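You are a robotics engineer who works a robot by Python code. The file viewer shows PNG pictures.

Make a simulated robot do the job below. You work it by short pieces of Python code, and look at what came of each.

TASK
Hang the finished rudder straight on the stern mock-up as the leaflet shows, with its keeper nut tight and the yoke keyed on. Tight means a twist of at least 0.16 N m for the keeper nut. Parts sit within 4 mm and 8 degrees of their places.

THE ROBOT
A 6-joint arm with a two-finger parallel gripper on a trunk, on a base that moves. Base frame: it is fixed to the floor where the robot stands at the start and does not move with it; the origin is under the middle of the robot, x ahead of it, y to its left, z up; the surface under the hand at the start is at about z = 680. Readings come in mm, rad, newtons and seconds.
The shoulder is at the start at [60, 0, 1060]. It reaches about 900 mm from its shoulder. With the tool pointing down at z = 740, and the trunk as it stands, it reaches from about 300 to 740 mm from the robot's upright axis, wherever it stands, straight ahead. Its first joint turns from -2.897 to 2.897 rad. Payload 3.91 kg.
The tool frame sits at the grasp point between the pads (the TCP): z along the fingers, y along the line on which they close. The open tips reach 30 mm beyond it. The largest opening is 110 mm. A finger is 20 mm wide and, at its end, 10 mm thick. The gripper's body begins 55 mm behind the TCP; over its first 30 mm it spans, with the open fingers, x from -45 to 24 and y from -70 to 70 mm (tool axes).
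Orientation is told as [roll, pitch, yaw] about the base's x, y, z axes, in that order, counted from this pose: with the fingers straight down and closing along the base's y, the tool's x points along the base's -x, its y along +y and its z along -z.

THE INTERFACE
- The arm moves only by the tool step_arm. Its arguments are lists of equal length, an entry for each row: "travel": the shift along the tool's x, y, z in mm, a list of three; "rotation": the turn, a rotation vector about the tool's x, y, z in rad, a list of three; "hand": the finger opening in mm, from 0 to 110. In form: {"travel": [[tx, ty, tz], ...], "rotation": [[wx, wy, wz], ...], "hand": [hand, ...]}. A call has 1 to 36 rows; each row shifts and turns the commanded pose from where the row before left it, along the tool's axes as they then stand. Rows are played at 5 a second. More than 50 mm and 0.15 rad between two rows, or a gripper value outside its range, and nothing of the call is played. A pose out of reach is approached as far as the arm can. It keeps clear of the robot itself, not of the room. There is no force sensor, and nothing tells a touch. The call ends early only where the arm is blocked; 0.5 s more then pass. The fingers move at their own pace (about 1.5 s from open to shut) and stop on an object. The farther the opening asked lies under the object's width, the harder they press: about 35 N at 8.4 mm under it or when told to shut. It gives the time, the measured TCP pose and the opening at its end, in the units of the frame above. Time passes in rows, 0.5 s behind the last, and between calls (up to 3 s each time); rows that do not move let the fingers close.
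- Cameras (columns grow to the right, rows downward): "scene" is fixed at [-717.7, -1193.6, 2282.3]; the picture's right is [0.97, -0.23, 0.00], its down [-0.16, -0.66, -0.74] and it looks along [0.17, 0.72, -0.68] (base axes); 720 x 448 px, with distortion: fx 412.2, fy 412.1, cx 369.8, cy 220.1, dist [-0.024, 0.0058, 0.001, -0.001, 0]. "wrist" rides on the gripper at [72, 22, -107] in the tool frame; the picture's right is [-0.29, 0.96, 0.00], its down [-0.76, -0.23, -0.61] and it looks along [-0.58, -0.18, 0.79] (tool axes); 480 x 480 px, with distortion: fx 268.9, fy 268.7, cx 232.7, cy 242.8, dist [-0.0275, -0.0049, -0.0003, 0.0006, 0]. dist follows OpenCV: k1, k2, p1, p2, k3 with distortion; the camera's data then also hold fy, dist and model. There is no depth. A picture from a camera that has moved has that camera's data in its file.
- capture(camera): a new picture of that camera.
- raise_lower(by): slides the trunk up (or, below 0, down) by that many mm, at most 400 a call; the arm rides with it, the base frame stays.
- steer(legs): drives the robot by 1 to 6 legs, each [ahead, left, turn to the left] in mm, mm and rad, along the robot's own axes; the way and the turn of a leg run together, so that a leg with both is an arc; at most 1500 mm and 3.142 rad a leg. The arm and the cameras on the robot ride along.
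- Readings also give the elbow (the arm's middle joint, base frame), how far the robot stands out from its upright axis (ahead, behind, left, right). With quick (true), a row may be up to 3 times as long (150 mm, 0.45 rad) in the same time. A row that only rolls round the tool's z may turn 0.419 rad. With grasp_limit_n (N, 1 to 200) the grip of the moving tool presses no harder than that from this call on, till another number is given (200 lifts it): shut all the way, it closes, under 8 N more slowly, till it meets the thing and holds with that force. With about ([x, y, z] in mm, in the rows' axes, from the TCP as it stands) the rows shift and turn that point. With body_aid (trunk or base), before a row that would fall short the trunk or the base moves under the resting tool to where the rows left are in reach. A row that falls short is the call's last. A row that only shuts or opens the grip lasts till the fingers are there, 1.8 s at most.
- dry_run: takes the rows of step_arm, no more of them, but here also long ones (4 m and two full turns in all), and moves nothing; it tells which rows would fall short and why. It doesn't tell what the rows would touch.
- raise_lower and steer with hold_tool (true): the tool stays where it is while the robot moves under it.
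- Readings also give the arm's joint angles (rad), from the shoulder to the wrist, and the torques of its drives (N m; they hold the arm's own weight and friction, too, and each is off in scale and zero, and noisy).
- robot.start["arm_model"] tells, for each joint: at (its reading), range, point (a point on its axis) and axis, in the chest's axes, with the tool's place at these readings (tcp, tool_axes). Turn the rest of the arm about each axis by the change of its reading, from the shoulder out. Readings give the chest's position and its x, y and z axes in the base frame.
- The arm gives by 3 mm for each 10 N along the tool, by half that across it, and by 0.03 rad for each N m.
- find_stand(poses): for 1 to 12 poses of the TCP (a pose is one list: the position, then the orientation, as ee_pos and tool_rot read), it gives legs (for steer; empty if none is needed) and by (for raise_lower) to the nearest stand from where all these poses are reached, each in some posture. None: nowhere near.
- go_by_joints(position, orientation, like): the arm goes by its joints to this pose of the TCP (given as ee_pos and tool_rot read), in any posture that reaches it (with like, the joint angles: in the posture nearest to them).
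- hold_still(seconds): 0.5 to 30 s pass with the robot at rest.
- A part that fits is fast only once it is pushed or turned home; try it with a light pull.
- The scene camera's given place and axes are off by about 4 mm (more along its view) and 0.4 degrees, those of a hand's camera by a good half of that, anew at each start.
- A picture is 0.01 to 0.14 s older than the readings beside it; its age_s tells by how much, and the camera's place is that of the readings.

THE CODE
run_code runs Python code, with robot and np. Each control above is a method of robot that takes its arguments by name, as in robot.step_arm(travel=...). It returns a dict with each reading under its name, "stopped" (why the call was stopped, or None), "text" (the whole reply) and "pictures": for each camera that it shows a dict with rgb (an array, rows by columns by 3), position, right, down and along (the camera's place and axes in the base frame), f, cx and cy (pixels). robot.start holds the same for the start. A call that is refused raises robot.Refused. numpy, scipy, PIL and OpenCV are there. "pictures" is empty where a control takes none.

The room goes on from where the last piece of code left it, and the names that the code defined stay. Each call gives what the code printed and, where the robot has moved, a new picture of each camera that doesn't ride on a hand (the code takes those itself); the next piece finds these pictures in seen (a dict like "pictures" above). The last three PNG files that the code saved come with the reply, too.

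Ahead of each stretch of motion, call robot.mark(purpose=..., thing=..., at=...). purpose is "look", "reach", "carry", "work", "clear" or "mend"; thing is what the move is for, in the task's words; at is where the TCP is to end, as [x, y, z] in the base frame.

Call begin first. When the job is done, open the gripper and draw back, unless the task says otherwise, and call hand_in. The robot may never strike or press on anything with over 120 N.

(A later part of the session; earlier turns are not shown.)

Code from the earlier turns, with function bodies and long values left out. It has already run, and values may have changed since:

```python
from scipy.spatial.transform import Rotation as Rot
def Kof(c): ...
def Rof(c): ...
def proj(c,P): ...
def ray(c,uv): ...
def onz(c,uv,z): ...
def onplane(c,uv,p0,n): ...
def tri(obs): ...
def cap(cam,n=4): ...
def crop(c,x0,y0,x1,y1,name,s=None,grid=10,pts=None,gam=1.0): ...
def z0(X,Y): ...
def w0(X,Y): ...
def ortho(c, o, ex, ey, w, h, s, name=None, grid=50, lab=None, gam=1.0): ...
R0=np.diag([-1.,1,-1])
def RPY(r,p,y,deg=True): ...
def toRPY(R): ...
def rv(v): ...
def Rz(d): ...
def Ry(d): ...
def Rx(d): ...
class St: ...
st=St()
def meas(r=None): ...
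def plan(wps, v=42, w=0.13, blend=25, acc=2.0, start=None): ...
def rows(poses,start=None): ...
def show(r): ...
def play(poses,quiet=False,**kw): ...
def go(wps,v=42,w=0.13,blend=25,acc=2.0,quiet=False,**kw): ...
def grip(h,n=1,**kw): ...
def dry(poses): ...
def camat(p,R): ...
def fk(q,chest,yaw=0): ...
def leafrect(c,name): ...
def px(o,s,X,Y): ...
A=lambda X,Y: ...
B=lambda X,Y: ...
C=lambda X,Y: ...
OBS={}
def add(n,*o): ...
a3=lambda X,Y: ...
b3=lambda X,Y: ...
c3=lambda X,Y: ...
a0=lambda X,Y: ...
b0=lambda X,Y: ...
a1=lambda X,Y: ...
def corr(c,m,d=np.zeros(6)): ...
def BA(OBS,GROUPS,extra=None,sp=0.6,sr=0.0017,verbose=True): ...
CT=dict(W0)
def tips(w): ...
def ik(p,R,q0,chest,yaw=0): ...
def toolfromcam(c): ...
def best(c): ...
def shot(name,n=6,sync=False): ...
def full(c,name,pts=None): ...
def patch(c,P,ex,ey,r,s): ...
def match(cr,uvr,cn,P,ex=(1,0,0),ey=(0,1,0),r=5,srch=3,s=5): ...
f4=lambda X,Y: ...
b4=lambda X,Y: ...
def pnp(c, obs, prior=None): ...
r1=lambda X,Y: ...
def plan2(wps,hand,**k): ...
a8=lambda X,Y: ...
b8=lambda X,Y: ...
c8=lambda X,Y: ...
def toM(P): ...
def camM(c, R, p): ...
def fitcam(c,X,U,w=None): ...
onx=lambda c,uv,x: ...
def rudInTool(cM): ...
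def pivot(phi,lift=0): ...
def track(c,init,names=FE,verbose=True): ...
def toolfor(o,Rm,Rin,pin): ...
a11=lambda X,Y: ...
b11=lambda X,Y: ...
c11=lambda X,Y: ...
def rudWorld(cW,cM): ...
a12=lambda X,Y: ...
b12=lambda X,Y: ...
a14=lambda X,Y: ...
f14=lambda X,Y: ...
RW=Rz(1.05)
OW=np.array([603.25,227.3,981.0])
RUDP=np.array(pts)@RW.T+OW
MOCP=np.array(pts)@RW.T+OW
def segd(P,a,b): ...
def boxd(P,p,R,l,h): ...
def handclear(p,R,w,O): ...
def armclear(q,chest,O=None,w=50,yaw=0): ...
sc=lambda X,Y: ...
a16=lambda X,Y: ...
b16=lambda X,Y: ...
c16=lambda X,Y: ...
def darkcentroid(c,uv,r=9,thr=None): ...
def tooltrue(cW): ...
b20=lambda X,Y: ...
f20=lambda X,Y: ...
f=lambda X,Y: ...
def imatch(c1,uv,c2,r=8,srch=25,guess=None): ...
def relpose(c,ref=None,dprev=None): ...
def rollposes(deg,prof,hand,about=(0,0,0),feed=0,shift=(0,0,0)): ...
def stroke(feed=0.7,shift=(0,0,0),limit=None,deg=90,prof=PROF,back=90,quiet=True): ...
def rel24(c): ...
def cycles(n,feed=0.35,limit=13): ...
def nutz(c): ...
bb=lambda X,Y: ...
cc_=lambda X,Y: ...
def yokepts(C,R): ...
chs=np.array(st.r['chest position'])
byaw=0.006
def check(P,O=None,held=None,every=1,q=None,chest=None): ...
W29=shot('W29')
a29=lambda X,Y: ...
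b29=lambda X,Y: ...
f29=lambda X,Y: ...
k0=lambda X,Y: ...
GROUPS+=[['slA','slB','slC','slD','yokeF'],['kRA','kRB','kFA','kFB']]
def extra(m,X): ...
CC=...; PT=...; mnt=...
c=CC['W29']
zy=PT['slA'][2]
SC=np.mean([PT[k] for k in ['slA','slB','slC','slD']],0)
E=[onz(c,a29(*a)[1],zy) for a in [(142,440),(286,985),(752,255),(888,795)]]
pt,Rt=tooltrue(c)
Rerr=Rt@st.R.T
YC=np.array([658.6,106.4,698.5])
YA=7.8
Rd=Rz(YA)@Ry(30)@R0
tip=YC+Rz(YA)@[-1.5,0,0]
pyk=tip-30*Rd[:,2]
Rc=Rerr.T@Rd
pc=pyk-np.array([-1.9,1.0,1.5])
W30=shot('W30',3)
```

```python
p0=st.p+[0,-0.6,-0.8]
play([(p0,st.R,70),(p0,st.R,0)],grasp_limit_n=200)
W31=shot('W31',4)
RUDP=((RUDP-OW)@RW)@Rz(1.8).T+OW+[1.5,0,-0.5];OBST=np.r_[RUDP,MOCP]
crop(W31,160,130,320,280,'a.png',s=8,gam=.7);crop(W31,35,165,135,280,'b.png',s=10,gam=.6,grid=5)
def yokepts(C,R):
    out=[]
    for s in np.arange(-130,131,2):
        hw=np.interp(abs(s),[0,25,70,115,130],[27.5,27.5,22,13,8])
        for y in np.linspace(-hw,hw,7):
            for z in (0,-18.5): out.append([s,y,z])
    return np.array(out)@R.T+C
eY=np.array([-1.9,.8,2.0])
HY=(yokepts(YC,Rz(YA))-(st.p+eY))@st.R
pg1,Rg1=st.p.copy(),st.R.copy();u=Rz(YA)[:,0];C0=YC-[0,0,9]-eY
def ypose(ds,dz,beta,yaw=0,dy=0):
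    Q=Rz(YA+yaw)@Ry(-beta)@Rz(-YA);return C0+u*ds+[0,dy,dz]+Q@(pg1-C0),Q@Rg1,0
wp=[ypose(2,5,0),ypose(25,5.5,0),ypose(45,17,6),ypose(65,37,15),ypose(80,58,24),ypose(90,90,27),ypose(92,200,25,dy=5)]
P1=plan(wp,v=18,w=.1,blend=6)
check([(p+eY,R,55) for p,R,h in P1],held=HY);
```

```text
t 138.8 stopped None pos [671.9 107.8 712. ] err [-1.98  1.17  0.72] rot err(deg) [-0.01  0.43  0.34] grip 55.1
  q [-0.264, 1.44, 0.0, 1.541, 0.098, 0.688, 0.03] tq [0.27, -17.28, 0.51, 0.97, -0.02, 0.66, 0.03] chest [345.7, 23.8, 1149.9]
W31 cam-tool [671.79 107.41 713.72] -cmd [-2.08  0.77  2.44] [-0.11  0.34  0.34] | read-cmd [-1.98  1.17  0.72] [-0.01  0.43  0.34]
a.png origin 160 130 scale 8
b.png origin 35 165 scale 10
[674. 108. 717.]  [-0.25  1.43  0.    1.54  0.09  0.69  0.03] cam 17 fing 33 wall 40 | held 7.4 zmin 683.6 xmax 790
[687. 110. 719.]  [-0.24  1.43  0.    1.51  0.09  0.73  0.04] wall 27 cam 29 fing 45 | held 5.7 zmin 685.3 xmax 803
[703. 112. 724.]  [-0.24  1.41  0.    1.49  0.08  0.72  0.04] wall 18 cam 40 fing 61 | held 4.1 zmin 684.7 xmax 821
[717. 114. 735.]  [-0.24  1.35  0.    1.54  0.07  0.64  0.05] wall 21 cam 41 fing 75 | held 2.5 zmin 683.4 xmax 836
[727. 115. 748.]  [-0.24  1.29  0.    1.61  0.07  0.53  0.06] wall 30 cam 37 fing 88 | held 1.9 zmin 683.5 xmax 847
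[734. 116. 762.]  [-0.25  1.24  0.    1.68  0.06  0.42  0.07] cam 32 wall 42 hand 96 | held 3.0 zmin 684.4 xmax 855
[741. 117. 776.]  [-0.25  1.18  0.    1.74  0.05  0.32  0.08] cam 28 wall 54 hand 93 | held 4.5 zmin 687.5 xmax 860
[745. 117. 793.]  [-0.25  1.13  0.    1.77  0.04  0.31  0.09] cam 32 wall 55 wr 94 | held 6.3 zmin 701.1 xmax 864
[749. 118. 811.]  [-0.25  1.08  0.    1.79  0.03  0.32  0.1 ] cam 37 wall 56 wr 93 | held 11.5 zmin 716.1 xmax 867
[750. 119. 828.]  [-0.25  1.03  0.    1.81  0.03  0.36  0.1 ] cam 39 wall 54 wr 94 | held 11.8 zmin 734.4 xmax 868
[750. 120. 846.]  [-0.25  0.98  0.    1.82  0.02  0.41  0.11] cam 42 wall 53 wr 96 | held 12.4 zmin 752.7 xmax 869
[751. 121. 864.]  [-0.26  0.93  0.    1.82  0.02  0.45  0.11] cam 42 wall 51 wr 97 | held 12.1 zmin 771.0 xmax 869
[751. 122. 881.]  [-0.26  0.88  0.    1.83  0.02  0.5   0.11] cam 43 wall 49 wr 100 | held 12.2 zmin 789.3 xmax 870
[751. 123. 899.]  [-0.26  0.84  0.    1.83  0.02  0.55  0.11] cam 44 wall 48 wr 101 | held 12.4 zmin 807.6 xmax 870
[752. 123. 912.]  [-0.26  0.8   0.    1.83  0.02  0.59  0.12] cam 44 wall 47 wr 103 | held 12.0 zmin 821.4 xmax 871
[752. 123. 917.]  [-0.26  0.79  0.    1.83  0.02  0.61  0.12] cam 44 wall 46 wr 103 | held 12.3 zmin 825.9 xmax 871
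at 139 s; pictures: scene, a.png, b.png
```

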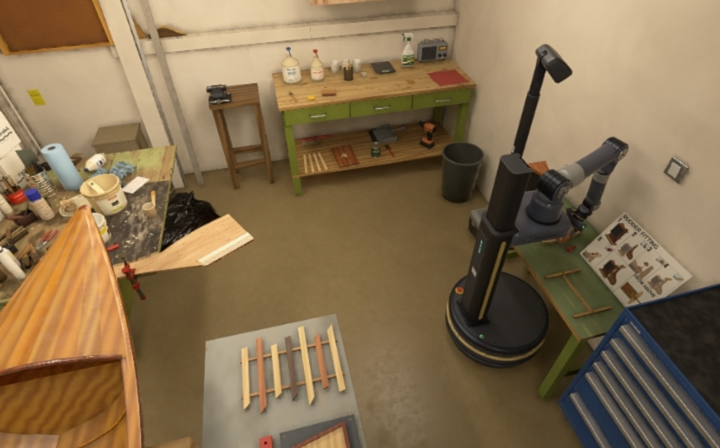

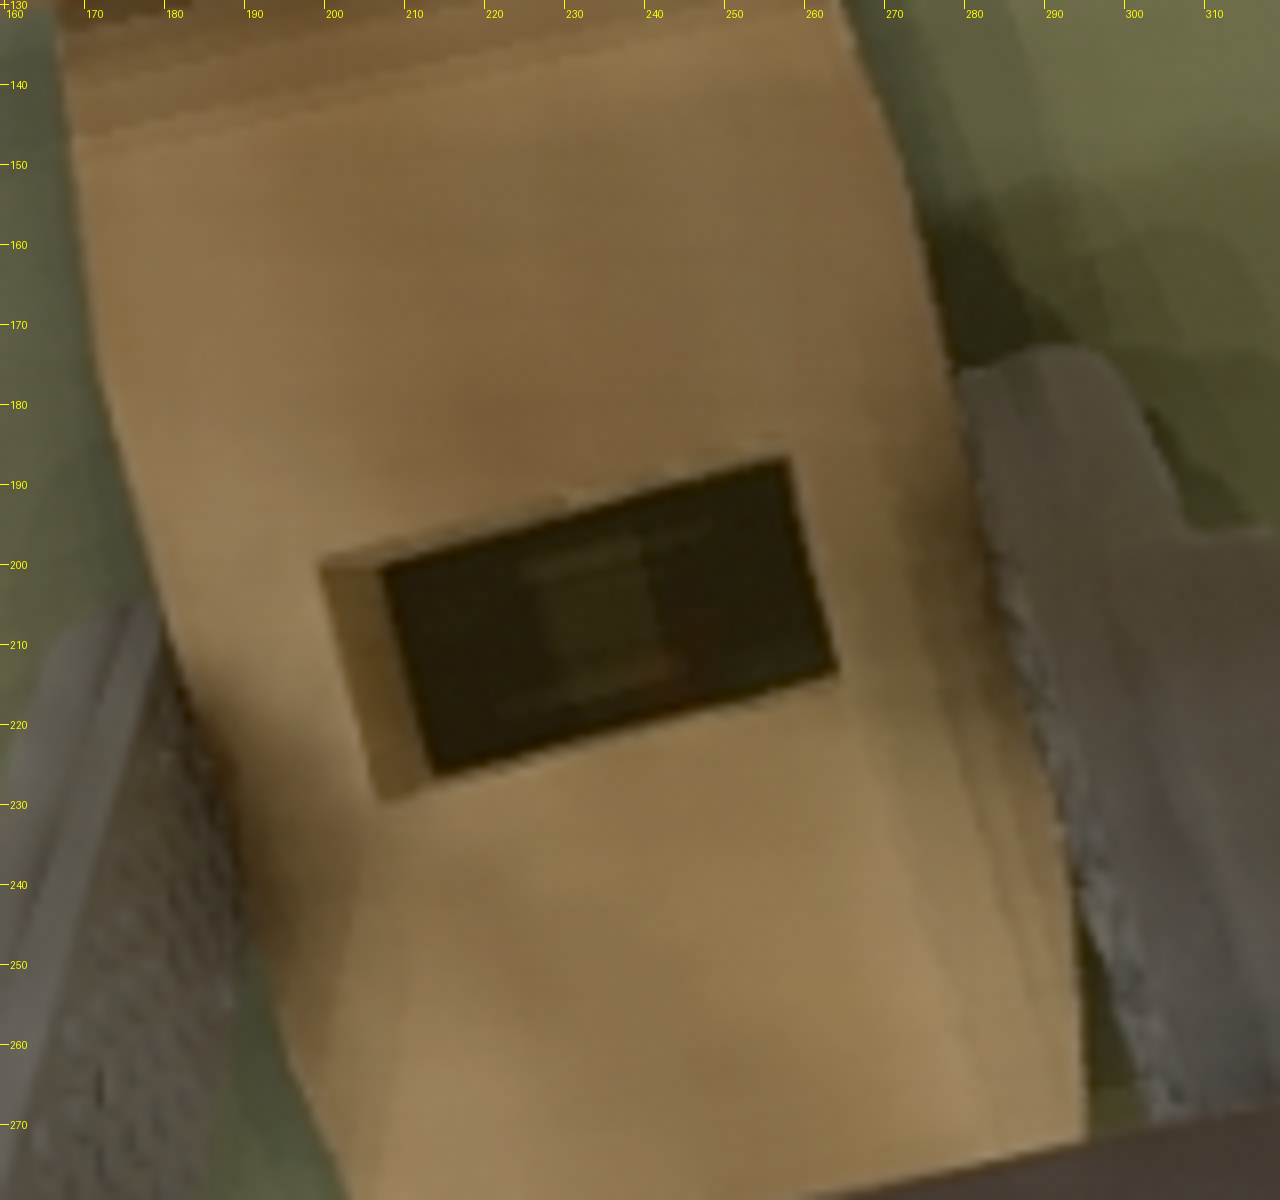

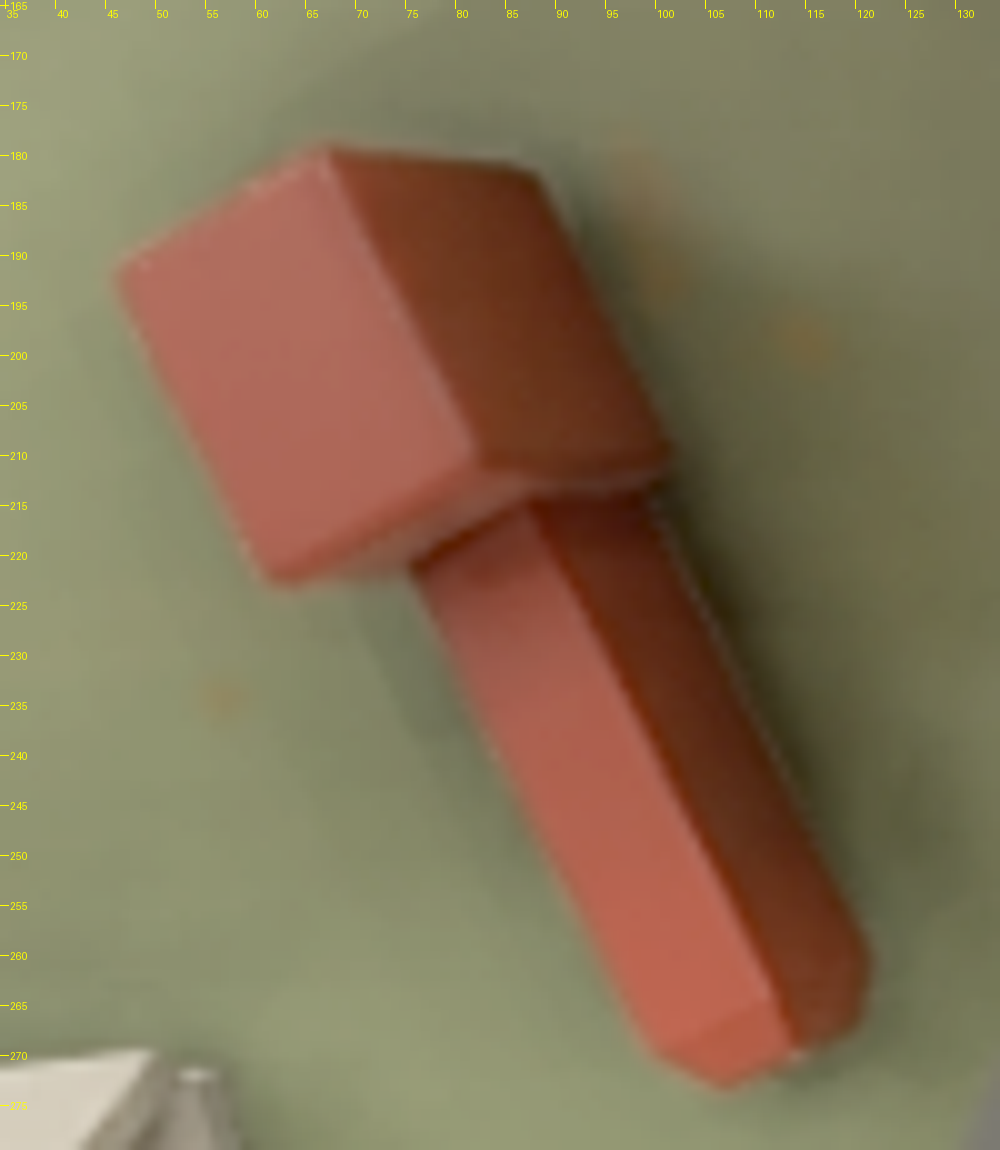

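```python
TEN=np.array([605.4,191.2,1108.3])
wp=[ypose(2,4.5,0),ypose(30,4.5,0),ypose(54,8.5,2),ypose(72,26,10),ypose(85,51,21),ypose(92,85,29),ypose(88,230,29,dy=5)]
wp=[w+(20,) for w in wp[:6]]+[wp[6]+(40,)]
Qf=Rz(1.6-YA);Cf=TEN+[0,0,14+9]-np.array([-1.5,.8,1.5])
pf,Rf=Cf+Qf@(pg1-C0),Qf@Rg1
wp+=[ypose(40,345,14,yaw=-3,dy=8)+(40,),(pf+[25,-50,14],Rf,0,36),(pf,Rf,0,22)]
P1=plan(wp,v=20,w=.11,blend=9)
def selfclear(P,held):
    q=np.array(st.r['joint angles']);o=[]
    for p,R,h in P:
        q,e=ik(p,R,q,chs,byaw);_,_,J=fk(q,chs,byaw);H=held@R.T+p
        o.append(int(min(segd(H,J[0],J[1]).min()-80,segd(H,J[1],J[3]).min()-55,segd(H,J[3],J[5]).min()-50,boxd(H,chs,np.eye(3),[-150,-135,-290],[180,135,-180]).min())))
    print('self',o)
check([(p+eY,R,55) for p,R,h in P1],held=HY);selfclear(P1,HY);print(len(P1));dry(P1)
```

```text
[676. 108. 716.]  [-0.25  1.43  0.    1.54  0.09  0.69  0.03] cam 18 fing 34 wall 39 | held 7.9 zmin 683.1 xmax 792
[690. 110. 718.]  [-0.24  1.43  0.    1.5   0.09  0.74  0.04] wall 25 cam 32 fing 47 | held 6.5 zmin 684.5 xmax 806
[708. 112. 719.]  [-0.24  1.43  0.    1.44  0.08  0.78  0.04] wall 8 cam 49 fing 66 | held 6.2 zmin 684.3 xmax 825
[726. 115. 725.]  [-0.23  1.41  0.    1.43  0.07  0.77  0.05] wall -2 cam 61 fing 84 | held 5.4 zmin 683.9 xmax 844
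[737. 116. 739.]  [-0.24  1.34  0.    1.5   0.07  0.66  0.05] wall 6 cam 57 fing 97 | held 4.6 zmin 683.6 xmax 857
[743. 117. 753.]  [-0.24  1.28  0.    1.59  0.06  0.53  0.06] wall 21 cam 49 fing 105 | held 5.2 zmin 683.9 xmax 863
[747. 118. 768.]  [-0.25  1.22  0.    1.67  0.05  0.4   0.07] wall 37 cam 40 fore 103 | held 6.7 zmin 685.8 xmax 867
[749. 118. 787.]  [-0.25  1.15  0.    1.75  0.04  0.31  0.09] cam 34 wall 52 fore 96 | held 9.7 zmin 695.4 xmax 868
[750. 118. 812.]  [-0.25  1.07  0.    1.82  0.02  0.27  0.12] cam 34 wall 62 wr 87 | held 15.5 zmin 713.8 xmax 867
[749. 120. 851.]  [-0.26  0.96  0.    1.86  0.01  0.34  0.12] cam 36 wall 63 wr 86 | held 14.5 zmin 752.0 xmax 866
[748. 121. 889.]  [-0.26  0.85  0.    1.88  0.01  0.43  0.13] cam 35 wall 65 wr 87 | held 13.4 zmin 790.2 xmax 865
[747. 122. 927.]  [-0.27  0.73  0.    1.9   0.01  0.52  0.13] cam 34 wall 66 wr 88 | held 12.2 zmin 828.4 xmax 864
[740. 122. 964.]  [-0.27  0.63  0.    1.89  0.02  0.67  0.14] cam 35 wall 64 body 96 | held 10.3 zmin 870.1 xmax 858
[ 727.  121. 1000.]  [-0.27  0.55  0.    1.87  0.03  0.86  0.14] cam 37 wall 60 body 89 | held 32.0 zmin 915.8 xmax 847
[ 714.  120. 1036.]  [-0.26  0.48  0.    1.84  0.05  1.04  0.15] wall 56 cam 58 fing 81 | held 39.0 zmin 962.0 xmax 835
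[ 700.  121. 1070.]  [-0.27  0.42  0.    1.8   0.06  1.21  0.17] wall 55 fing 65 body 77 | held 32.4 zmin 1006.1 xmax 821
[ 683.  127. 1100.]  [-0.29  0.37  0.    1.78  0.09  1.35  0.2 ] fing 48 wall 59 body 81 | held 22.6 zmin 1044.5 xmax 803
[ 666.  133. 1129.]  [-0.3   0.32  0.    1.76  0.11  1.48  0.23] fing 29 wall 63 body 95 | held 18.6 zmin 1083.1 xmax 785
[ 650.  139. 1159.]  [-0.32  0.28  0.    1.73  0.14  1.61  0.27] fing 30 wall 68 body 115 | held 21.8 zmin 1121.9 xmax 767
[ 637.  154. 1166.]  [-0.37  0.26  0.    1.73  0.17  1.64  0.32] fing 30 wall 77 body 115 | held 24.1 zmin 1132.5 xmax 753
[ 628.  173. 1161.]  [-0.42  0.27  0.    1.74  0.2   1.62  0.37] fing 22 wall 86 body 106 | held 18.9 zmin 1127.4 xmax 744
[ 621.  186. 1157.]  [-0.47  0.27  0.    1.75  0.22  1.6   0.4 ] fing 20 wall 93 body 100 | held 15.1 zmin 1123.6 xmax 737
[ 618.  191. 1156.]  [-0.48  0.27  0.    1.75  0.22  1.59  0.42] fing 22 wall 95 body 98 | held 13.8 zmin 1122.3 xmax 735
self [142, 142, 142, 142, 142, 142, 142, 142, 142, 142, 119, 106, 95, 76, 59, 56, 76, 73, 64, 67, 77, 86, 89]
23
every row is in reach
at 139 s; pictures: scene
```

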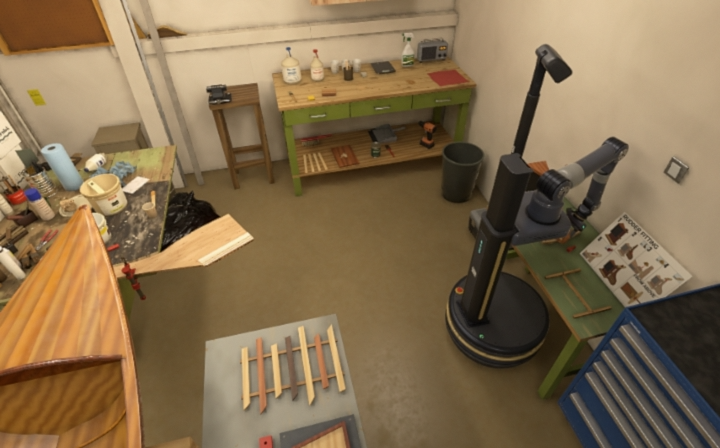

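```python
wp[2]=ypose(47,9.5,2.7)+(20,);wp[3]=ypose(68,27,11)+(20,);wp[4]=ypose(83,52,22)+(20,)
P1=plan(wp,v=20,w=.11,blend=9)
check([(p+eY,R,55) for p,R,h in P1[:9]],held=HY)
robot.mark(purpose='carry',thing='yoke',at=(pf-[0,0,66]).tolist())
play(P1)
W32=shot('W32');full(W32,'a.png');crop(W32,160,130,320,280,'b.png',s=8,gam=.8)
```

```text
[676. 108. 716.]  [-0.25  1.43  0.    1.54  0.09  0.69  0.03] cam 18 fing 34 wall 38 | held 7.8 zmin 683.2 xmax 792
[690. 110. 718.]  [-0.24  1.43  0.    1.49  0.09  0.74  0.04] wall 24 cam 32 fing 48 | held 6.5 zmin 684.5 xmax 806
[709. 113. 721.]  [-0.24  1.42  0.    1.45  0.08  0.76  0.04] wall 9 cam 48 fing 67 | held 5.9 zmin 683.9 xmax 826
[725. 115. 732.]  [-0.24  1.37  0.    1.49  0.07  0.69  0.05] wall 9 cam 52 fing 83 | held 4.6 zmin 682.8 xmax 844
[736. 116. 746.]  [-0.24  1.31  0.    1.56  0.06  0.57  0.06] wall 19 cam 48 fing 97 | held 4.9 zmin 682.4 xmax 856
[742. 117. 761.]  [-0.24  1.24  0.    1.65  0.06  0.44  0.07] wall 35 cam 39 hand 103 | held 6.4 zmin 683.2 xmax 862
[746. 118. 779.]  [-0.25  1.18  0.    1.73  0.04  0.34  0.08] cam 33 wall 49 fore 98 | held 5.6 zmin 689.7 xmax 866
[749. 118. 799.]  [-0.25  1.11  0.    1.79  0.02  0.27  0.11] cam 32 wall 60 wr 89 | held 13.6 zmin 701.5 xmax 867
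[749. 119. 835.]  [-0.26  1.    0.    1.84  0.01  0.31  0.12] cam 36 wall 63 wr 86 | held 15.0 zmin 736.8 xmax 867
t 143.7 stopped None pos [ 618.2  190.7 1155.7] err [-2.11  0.72  2.12] rot err(deg) [-0.21  0.25  0.33] grip 55.1
  q [-0.499, 0.278, 0.0, 1.751, 0.225, 1.593, 0.415] tq [0.45, -10.5, 0.6, -5.37, 0.21, 0.78, 0.01] chest [344.6, 23.8, 1149.9]
W32 cam-tool [ 618.91  190.37 1155.77] -cmd [-1.4   0.39  2.19] [-0.09  0.11  0.34] | read-cmd [-2.11  0.72  2.12] [-0.21  0.25  0.33]
a.png origin 0 0 scale 3
b.png origin 160 130 scale 8
at 144 s; pictures: scene, a.png, b.png
```

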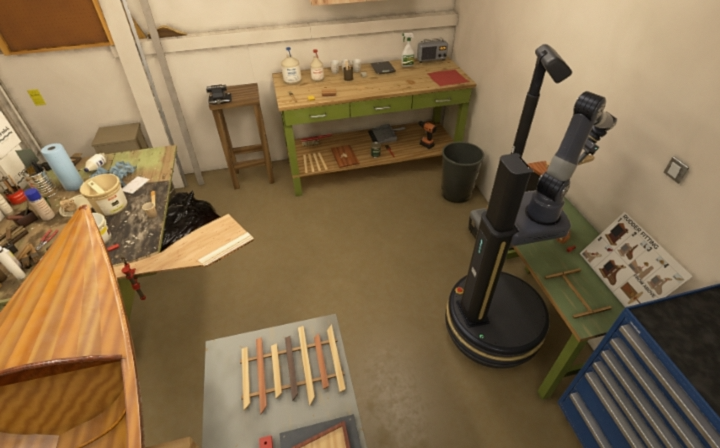

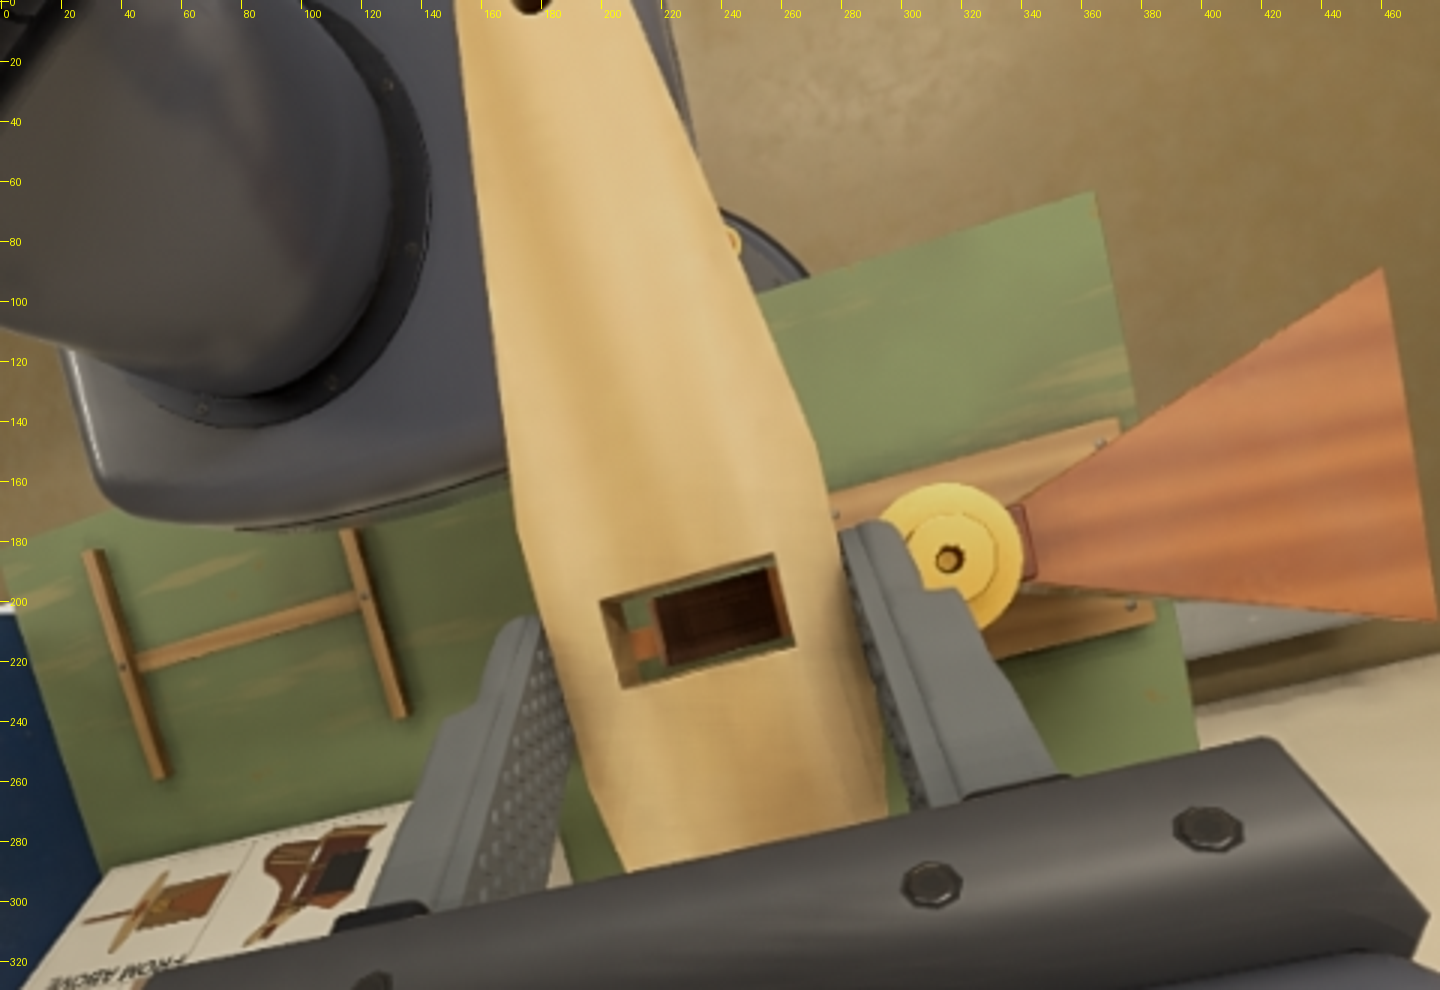

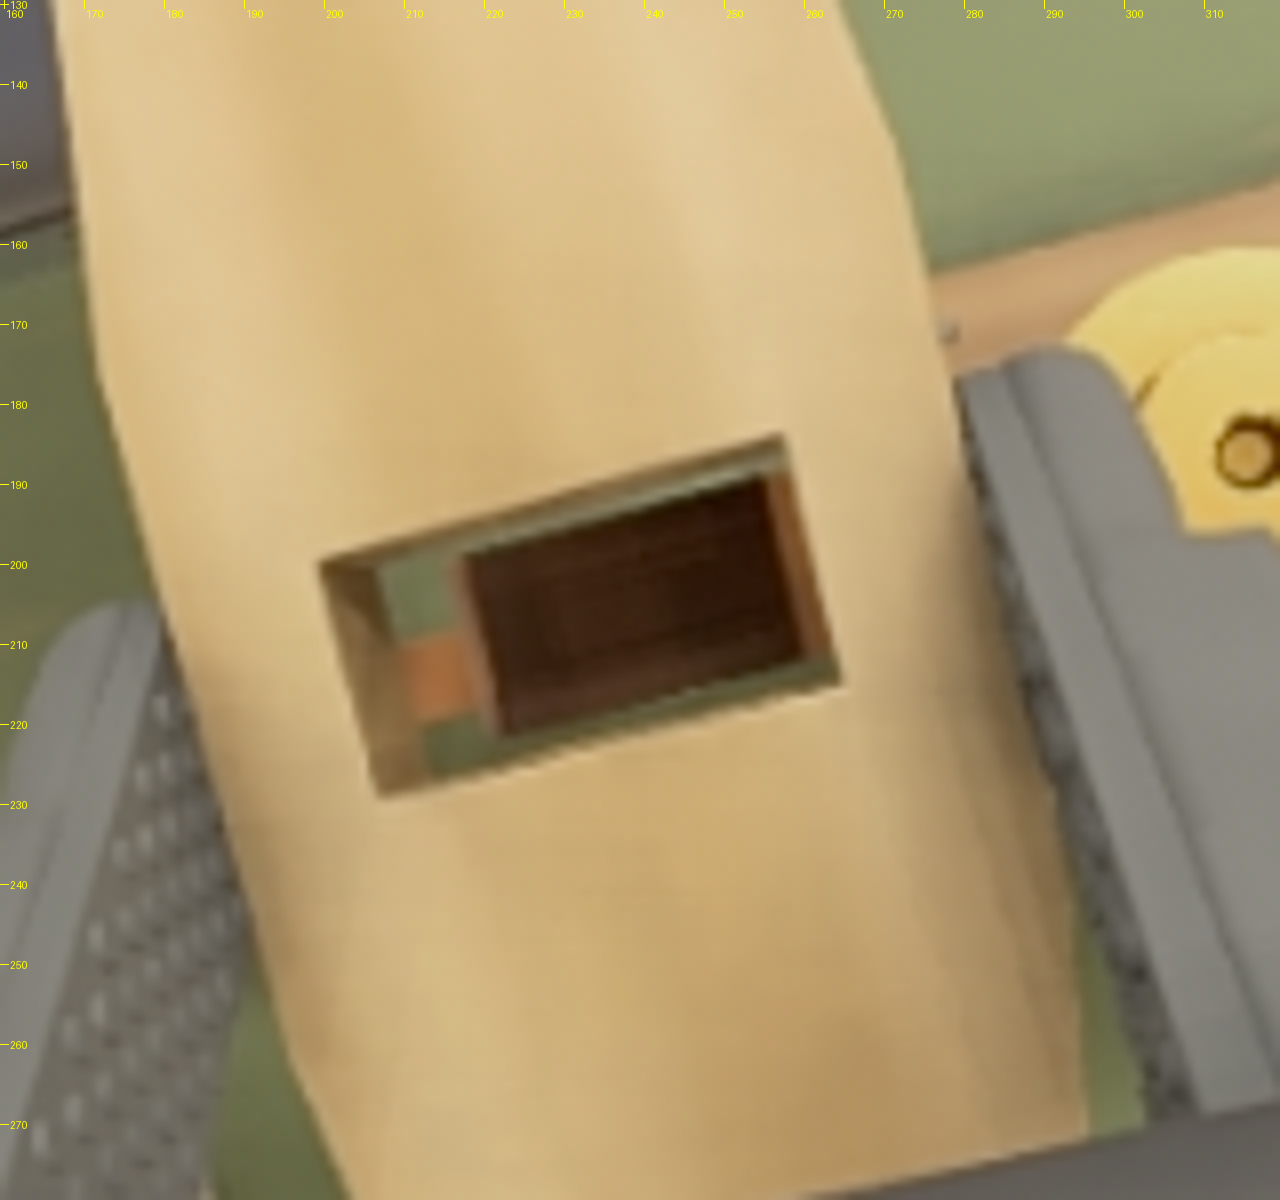

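```python
b32=lambda X,Y:px((160,130),8,X,Y)
c=corr(W32,mnt)
zy=698.5+1155.7-712.9
S=np.array([onz(c,b32(*a),zy) for a in [(316,564),(782,432),(845,685),(378,802)]]);T=np.array([onz(c,b32(*a),1108.3) for a in [(464,556),(765,473),(806,656),(501,739)]])
def rect(Q): 
    d=(Q[1]-Q[0]+Q[2]-Q[3])/2;e=(Q[3]-Q[0]+Q[2]-Q[1])/2
    return Q.mean(0),np.linalg.norm(d).round(1),np.linalg.norm(e).round(1),np.degrees(np.arctan2(-d[0],d[1])).round(1),np.degrees(np.arctan2(e[1],e[0])).round(1)
print(rect(S),rect(T));print('nut',onz(c,b32(1250,453),1019),'cam',c['position'])
pt,Rt=tooltrue(c);print(np.degrees(toRPY(Rt)))
```

```text
(array([ 605.75,  189.59, 1141.3 ]), np.float64(32.9), np.float64(16.9), np.float64(1.5), np.float64(1.3)) (array([ 605.1 ,  189.42, 1108.3 ]), np.float64(26.0), np.float64(15.3), np.float64(1.9), np.float64(-0.9))
nut [ 602.86  253.79 1019.  ] cam [ 607.79  211.63 1285.58]
[-0.15 30.    1.51]
at 144 s; pictures: none, as the robot has not moved
```

```python
Cc=rect(S)[0]-(pt-st.p);Q=Rz(0.3);p0=Cc+Q@(st.p-Cc)+[-0.55,-0.15,0];Rc=Q@st.R
play([(p0+[0,0,-dz],Rc,0) for dz in (2,6,10,13,16,19,20)])
W33=shot('W33',4);crop(W33,160,130,320,280,'b.png',s=8,gam=.8)
```

```text
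t 145.3 stopped None pos [ 618.6  190.4 1135.3] err [-1.15  0.5   1.72] rot err(deg) [-0.16  0.19  0.17] grip 55.1
  q [-0.497, 0.305, 0.0, 1.785, 0.223, 1.532, 0.398] tq [0.23, -9.74, 0.53, -4.86, 0.11, 0.75, 0.05] chest [344.7, 23.9, 1149.9]
W33 cam-tool [ 619.64  190.02 1134.56] -cmd [-0.11  0.11  0.98] [-0.12  0.2   0.13] | read-cmd [-1.15  0.5   1.72] [-0.16  0.19  0.17]
b.png origin 160 130 scale 8
at 145 s; pictures: scene, b.png
```

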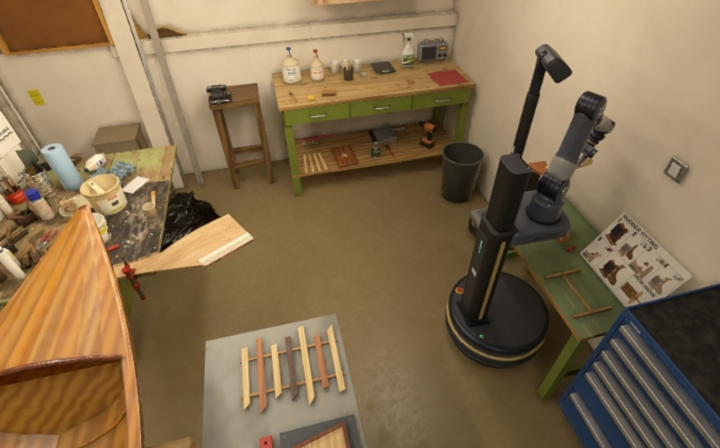

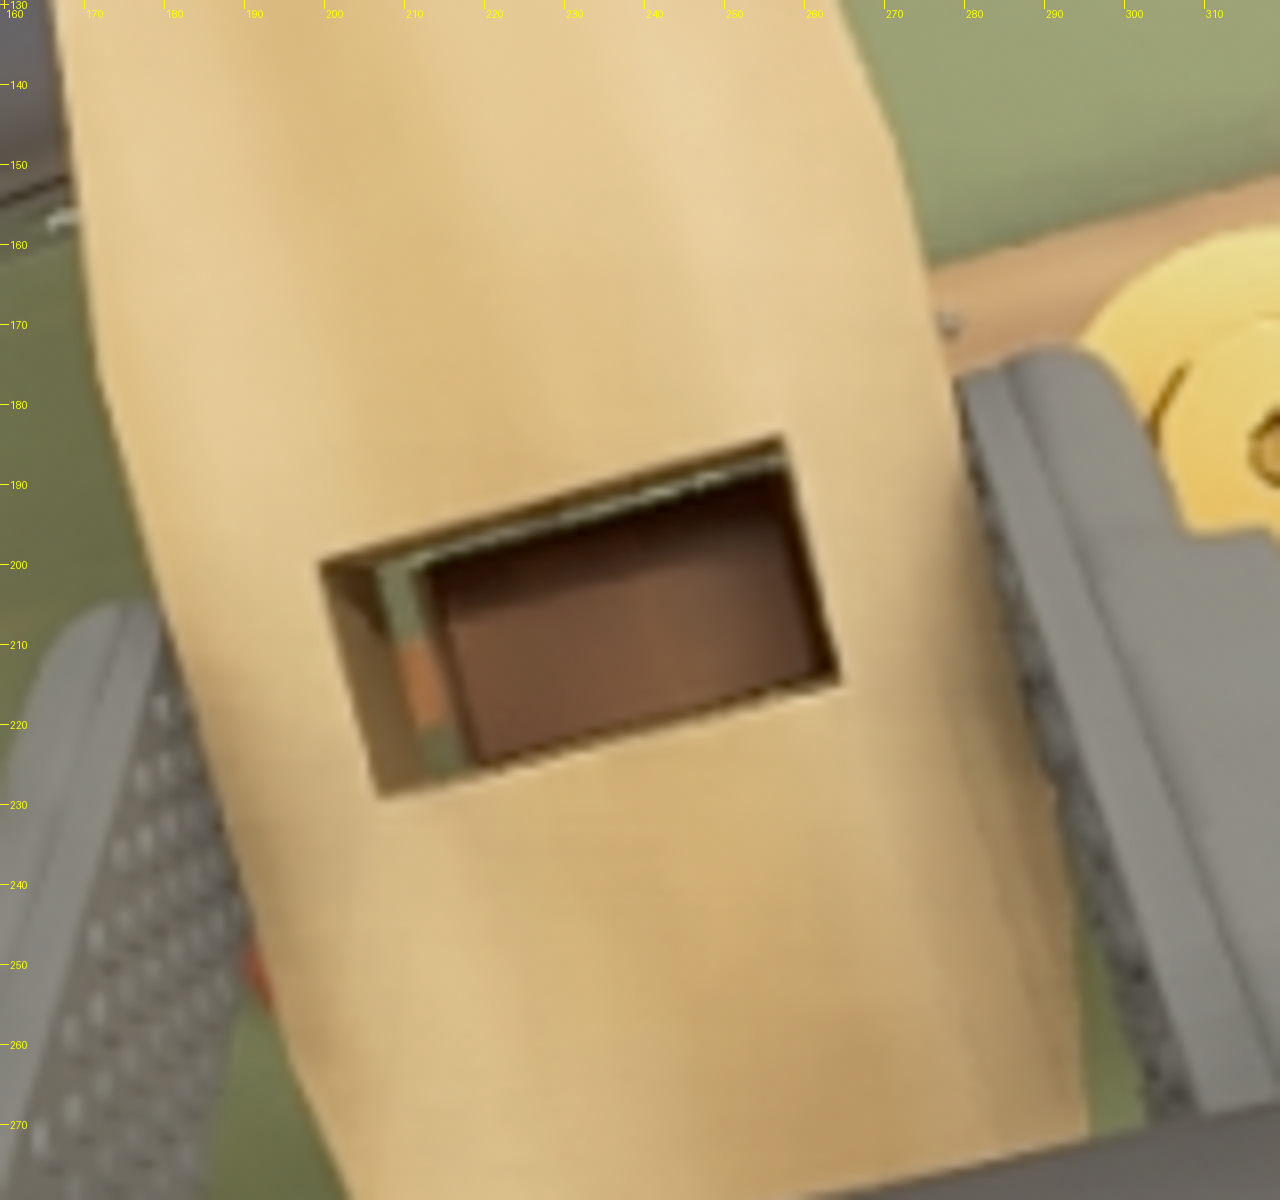

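```python
p0=st.p.copy()
play([(p0+[0,0,-dz],st.R,0) for dz in (3,10,19,28,36,42,45.5,47.5)])
W34=shot('W34',4);full(W34,'a.png');crop(W34,160,130,320,280,'b.png',s=8,gam=.8)
```

```text
t 147.3 stopped None pos [ 617.4  191.  1087.2] err [-2.35  1.1   1.12] rot err(deg) [-0.06  0.19  0.11] grip 55.1
  q [-0.499, 0.394, 0.0, 1.843, 0.23, 1.388, 0.367] tq [0.39, -9.88, 0.61, -4.24, 0.08, 0.59, 0.06] chest [344.6, 23.8, 1149.9]
W34 cam-tool [ 617.91  190.41 1088.37] -cmd [-1.84  0.51  2.29] [-0.12  0.18  0.21] | read-cmd [-2.35  1.1   1.12] [-0.06  0.19  0.11]
a.png origin 0 0 scale 3
b.png origin 160 130 scale 8
at 147 s; pictures: scene, a.png, b.png
```

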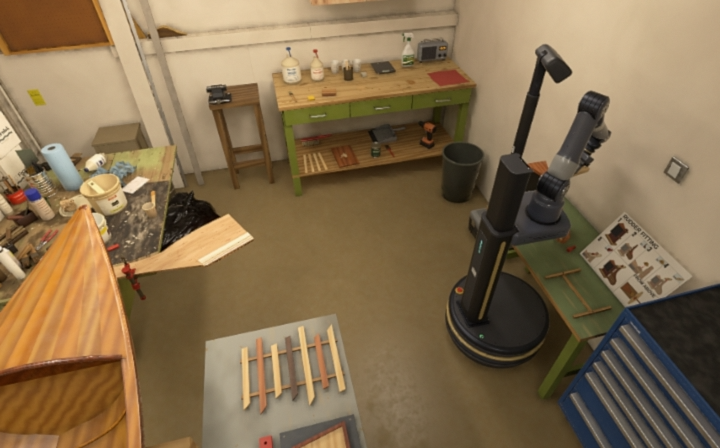

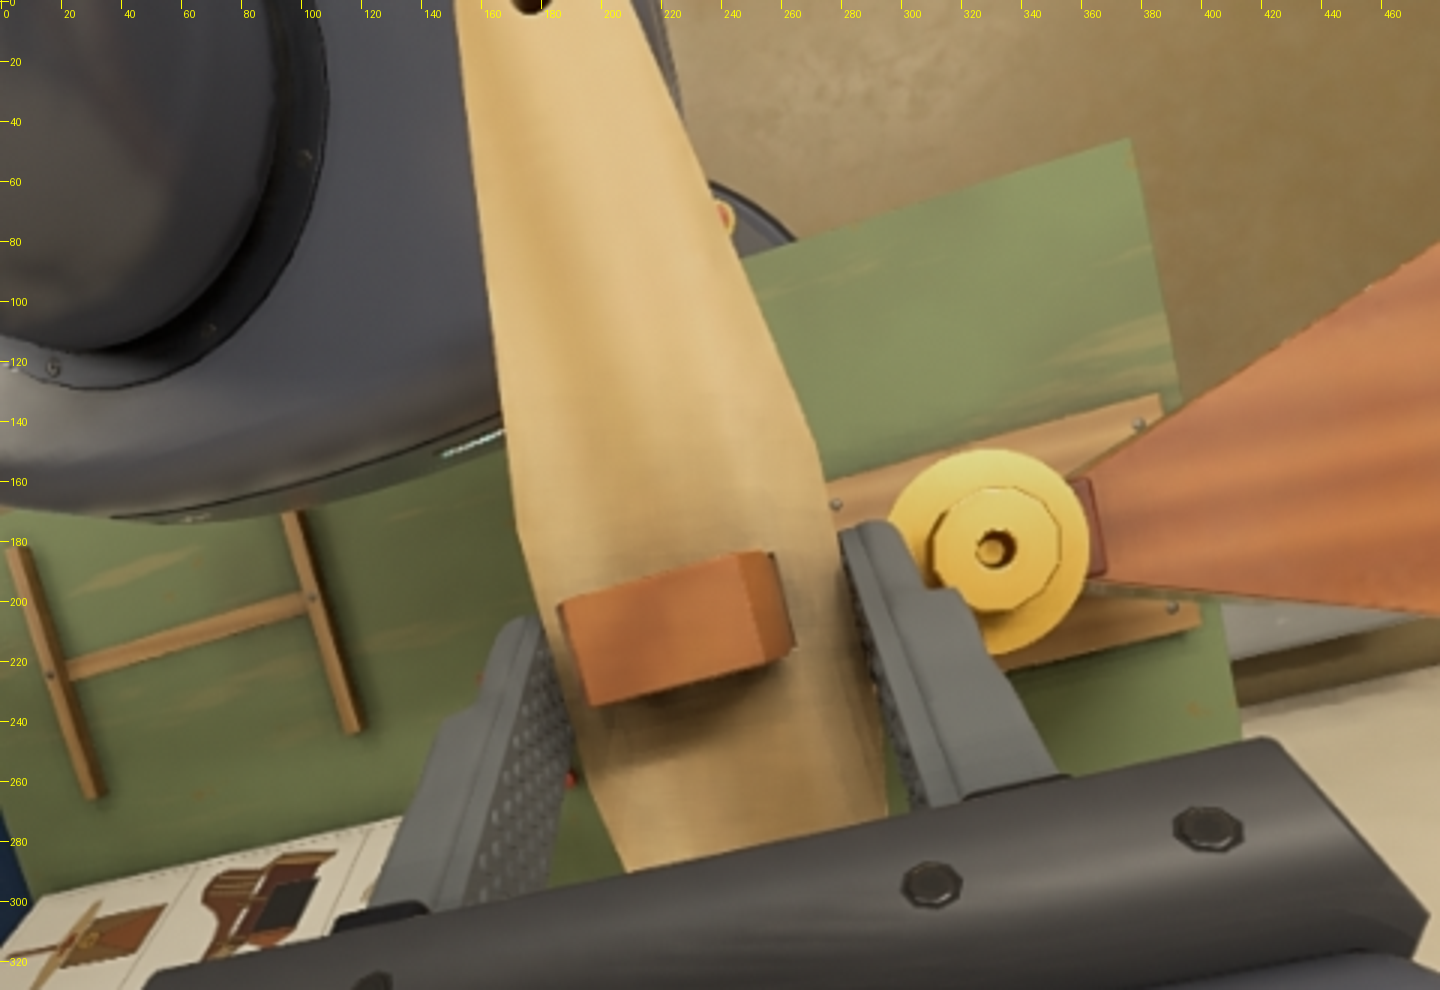

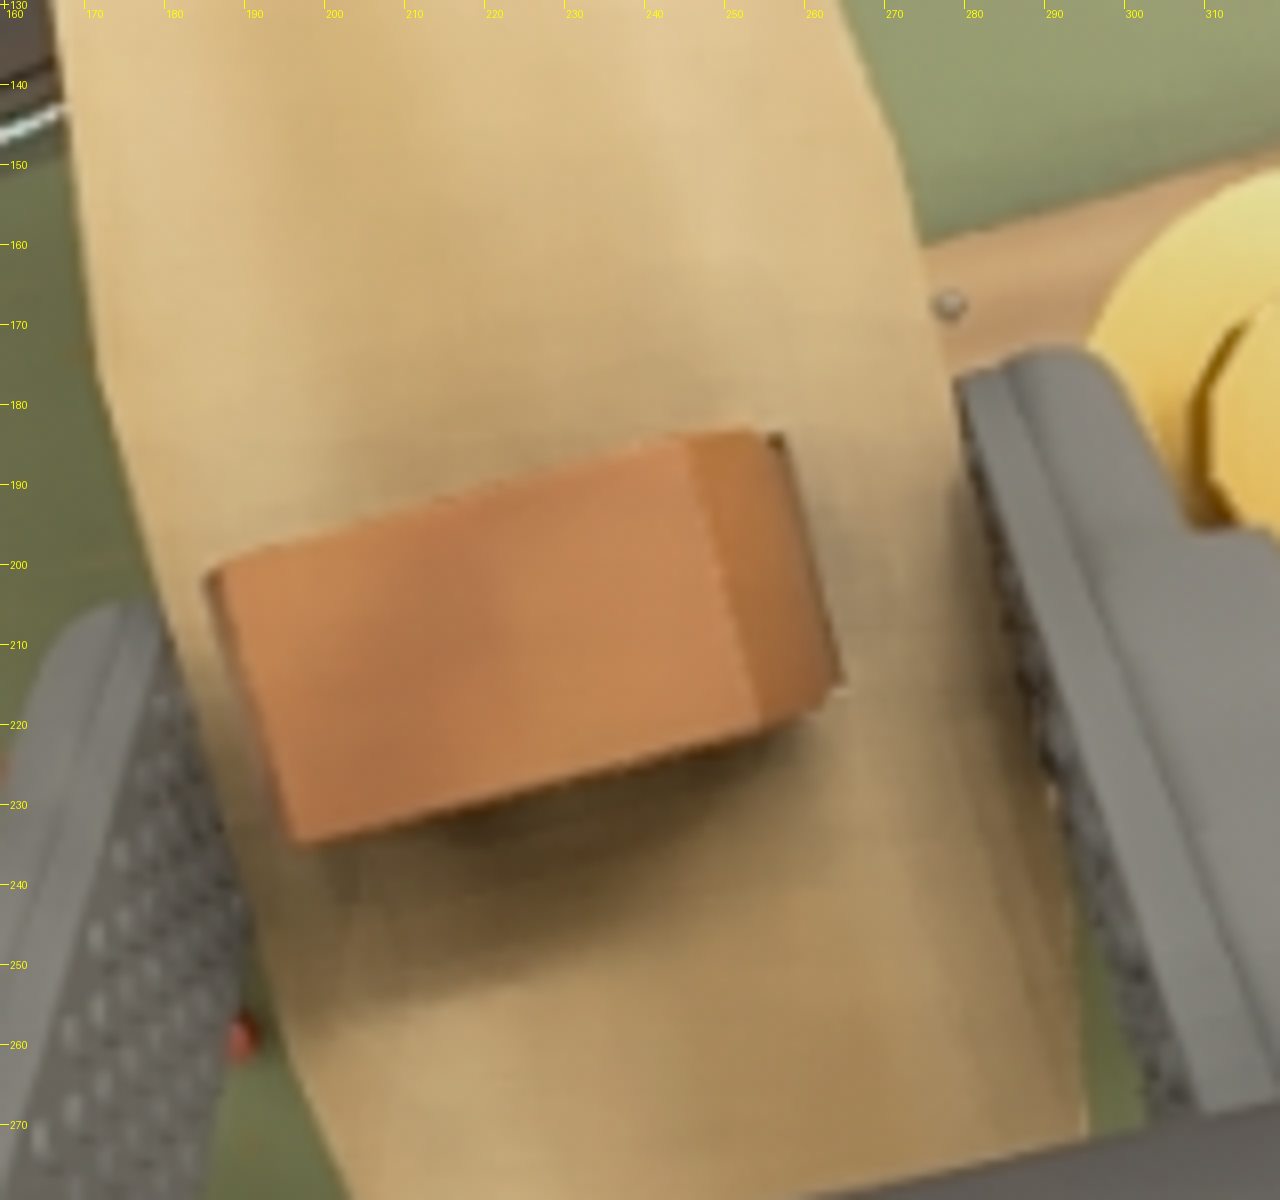

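```python
robot.mark(purpose='work',thing='yoke',at=(st.p-[0,0,3]).tolist())
p0=st.p.copy()
play([(p0+[0,0,-dz],st.R,0) for dz in (2,3.5)])
W35=shot('W35',4)
def tenonsize(c,ref=W34):
    out=[]
    for a in [(206,578),(297,845),(762,726),(683,438)]:
        u,mx=imatch(ref,b32(*a),c,r=6,srch=6);out.append(u)
    out=np.array(out);return out,np.linalg.norm(out[0]-out[3])+np.linalg.norm(out[1]-out[2])
print(tenonsize(W34),tenonsize(W35))
for a in [(316,564),(845,685)]: print(imatch(W34,b32(*a),W35,r=6,srch=6),b32(*a))
print('nut',darkcentroid(W34,(331,182),12),darkcentroid(W35,(331,182),12), imatch(W34,(331,182),W35,r=20,srch=6),imatch(W34,(176,8),W35,r=7,srch=3))
full({'rgb':np.stack([W35['rgb'][...,1],W34['rgb'][...,1],W34['rgb'][...,1]],-1)},'b.png')
```

```text
t 147.8 stopped None pos [ 617.7  190.9 1086.9] err [-2.05  1.    4.32] rot err(deg) [0.18 0.66 0.14] grip 55.1
  q [-0.496, 0.4, 0.0, 1.841, 0.234, 1.389, 0.36] tq [0.92, -8.71, 0.47, -4.14, -0.56, -0.72, 0.19] chest [344.3, 23.7, 1150.1]
W35 cam-tool [ 619.3   190.59 1088.81] -cmd [-0.46  0.69  6.23] [0.19 0.48 0.1 ] | read-cmd [-2.05  1.    4.32] [0.18 0.66 0.14]
(array([[185.25, 201.75],
       [196.64, 235.1 ],
       [254.69, 220.24],
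       [244.9 , 184.24]]), np.float64(122.08445288079139)) (array([[185.26, 201.53],
       [196.59, 234.83],
       [254.49, 219.98],
       [244.6 , 184.01]]), np.float64(121.64973017105902))
(array([198.18, 199.86]), 0.9874272346496582) (199.0, 200.0)
(array([265.16, 215.19]), 0.9936904907226562) (265.125, 215.125)
nut [332.88 182.05] [332.76 182.19] (array([330.97, 182.05]), 0.9967952966690063) (array([176.  ,   7.94]), 0.9998841285705566)
b.png origin 0 0 scale 3
at 148 s; pictures: scene, b.png
```

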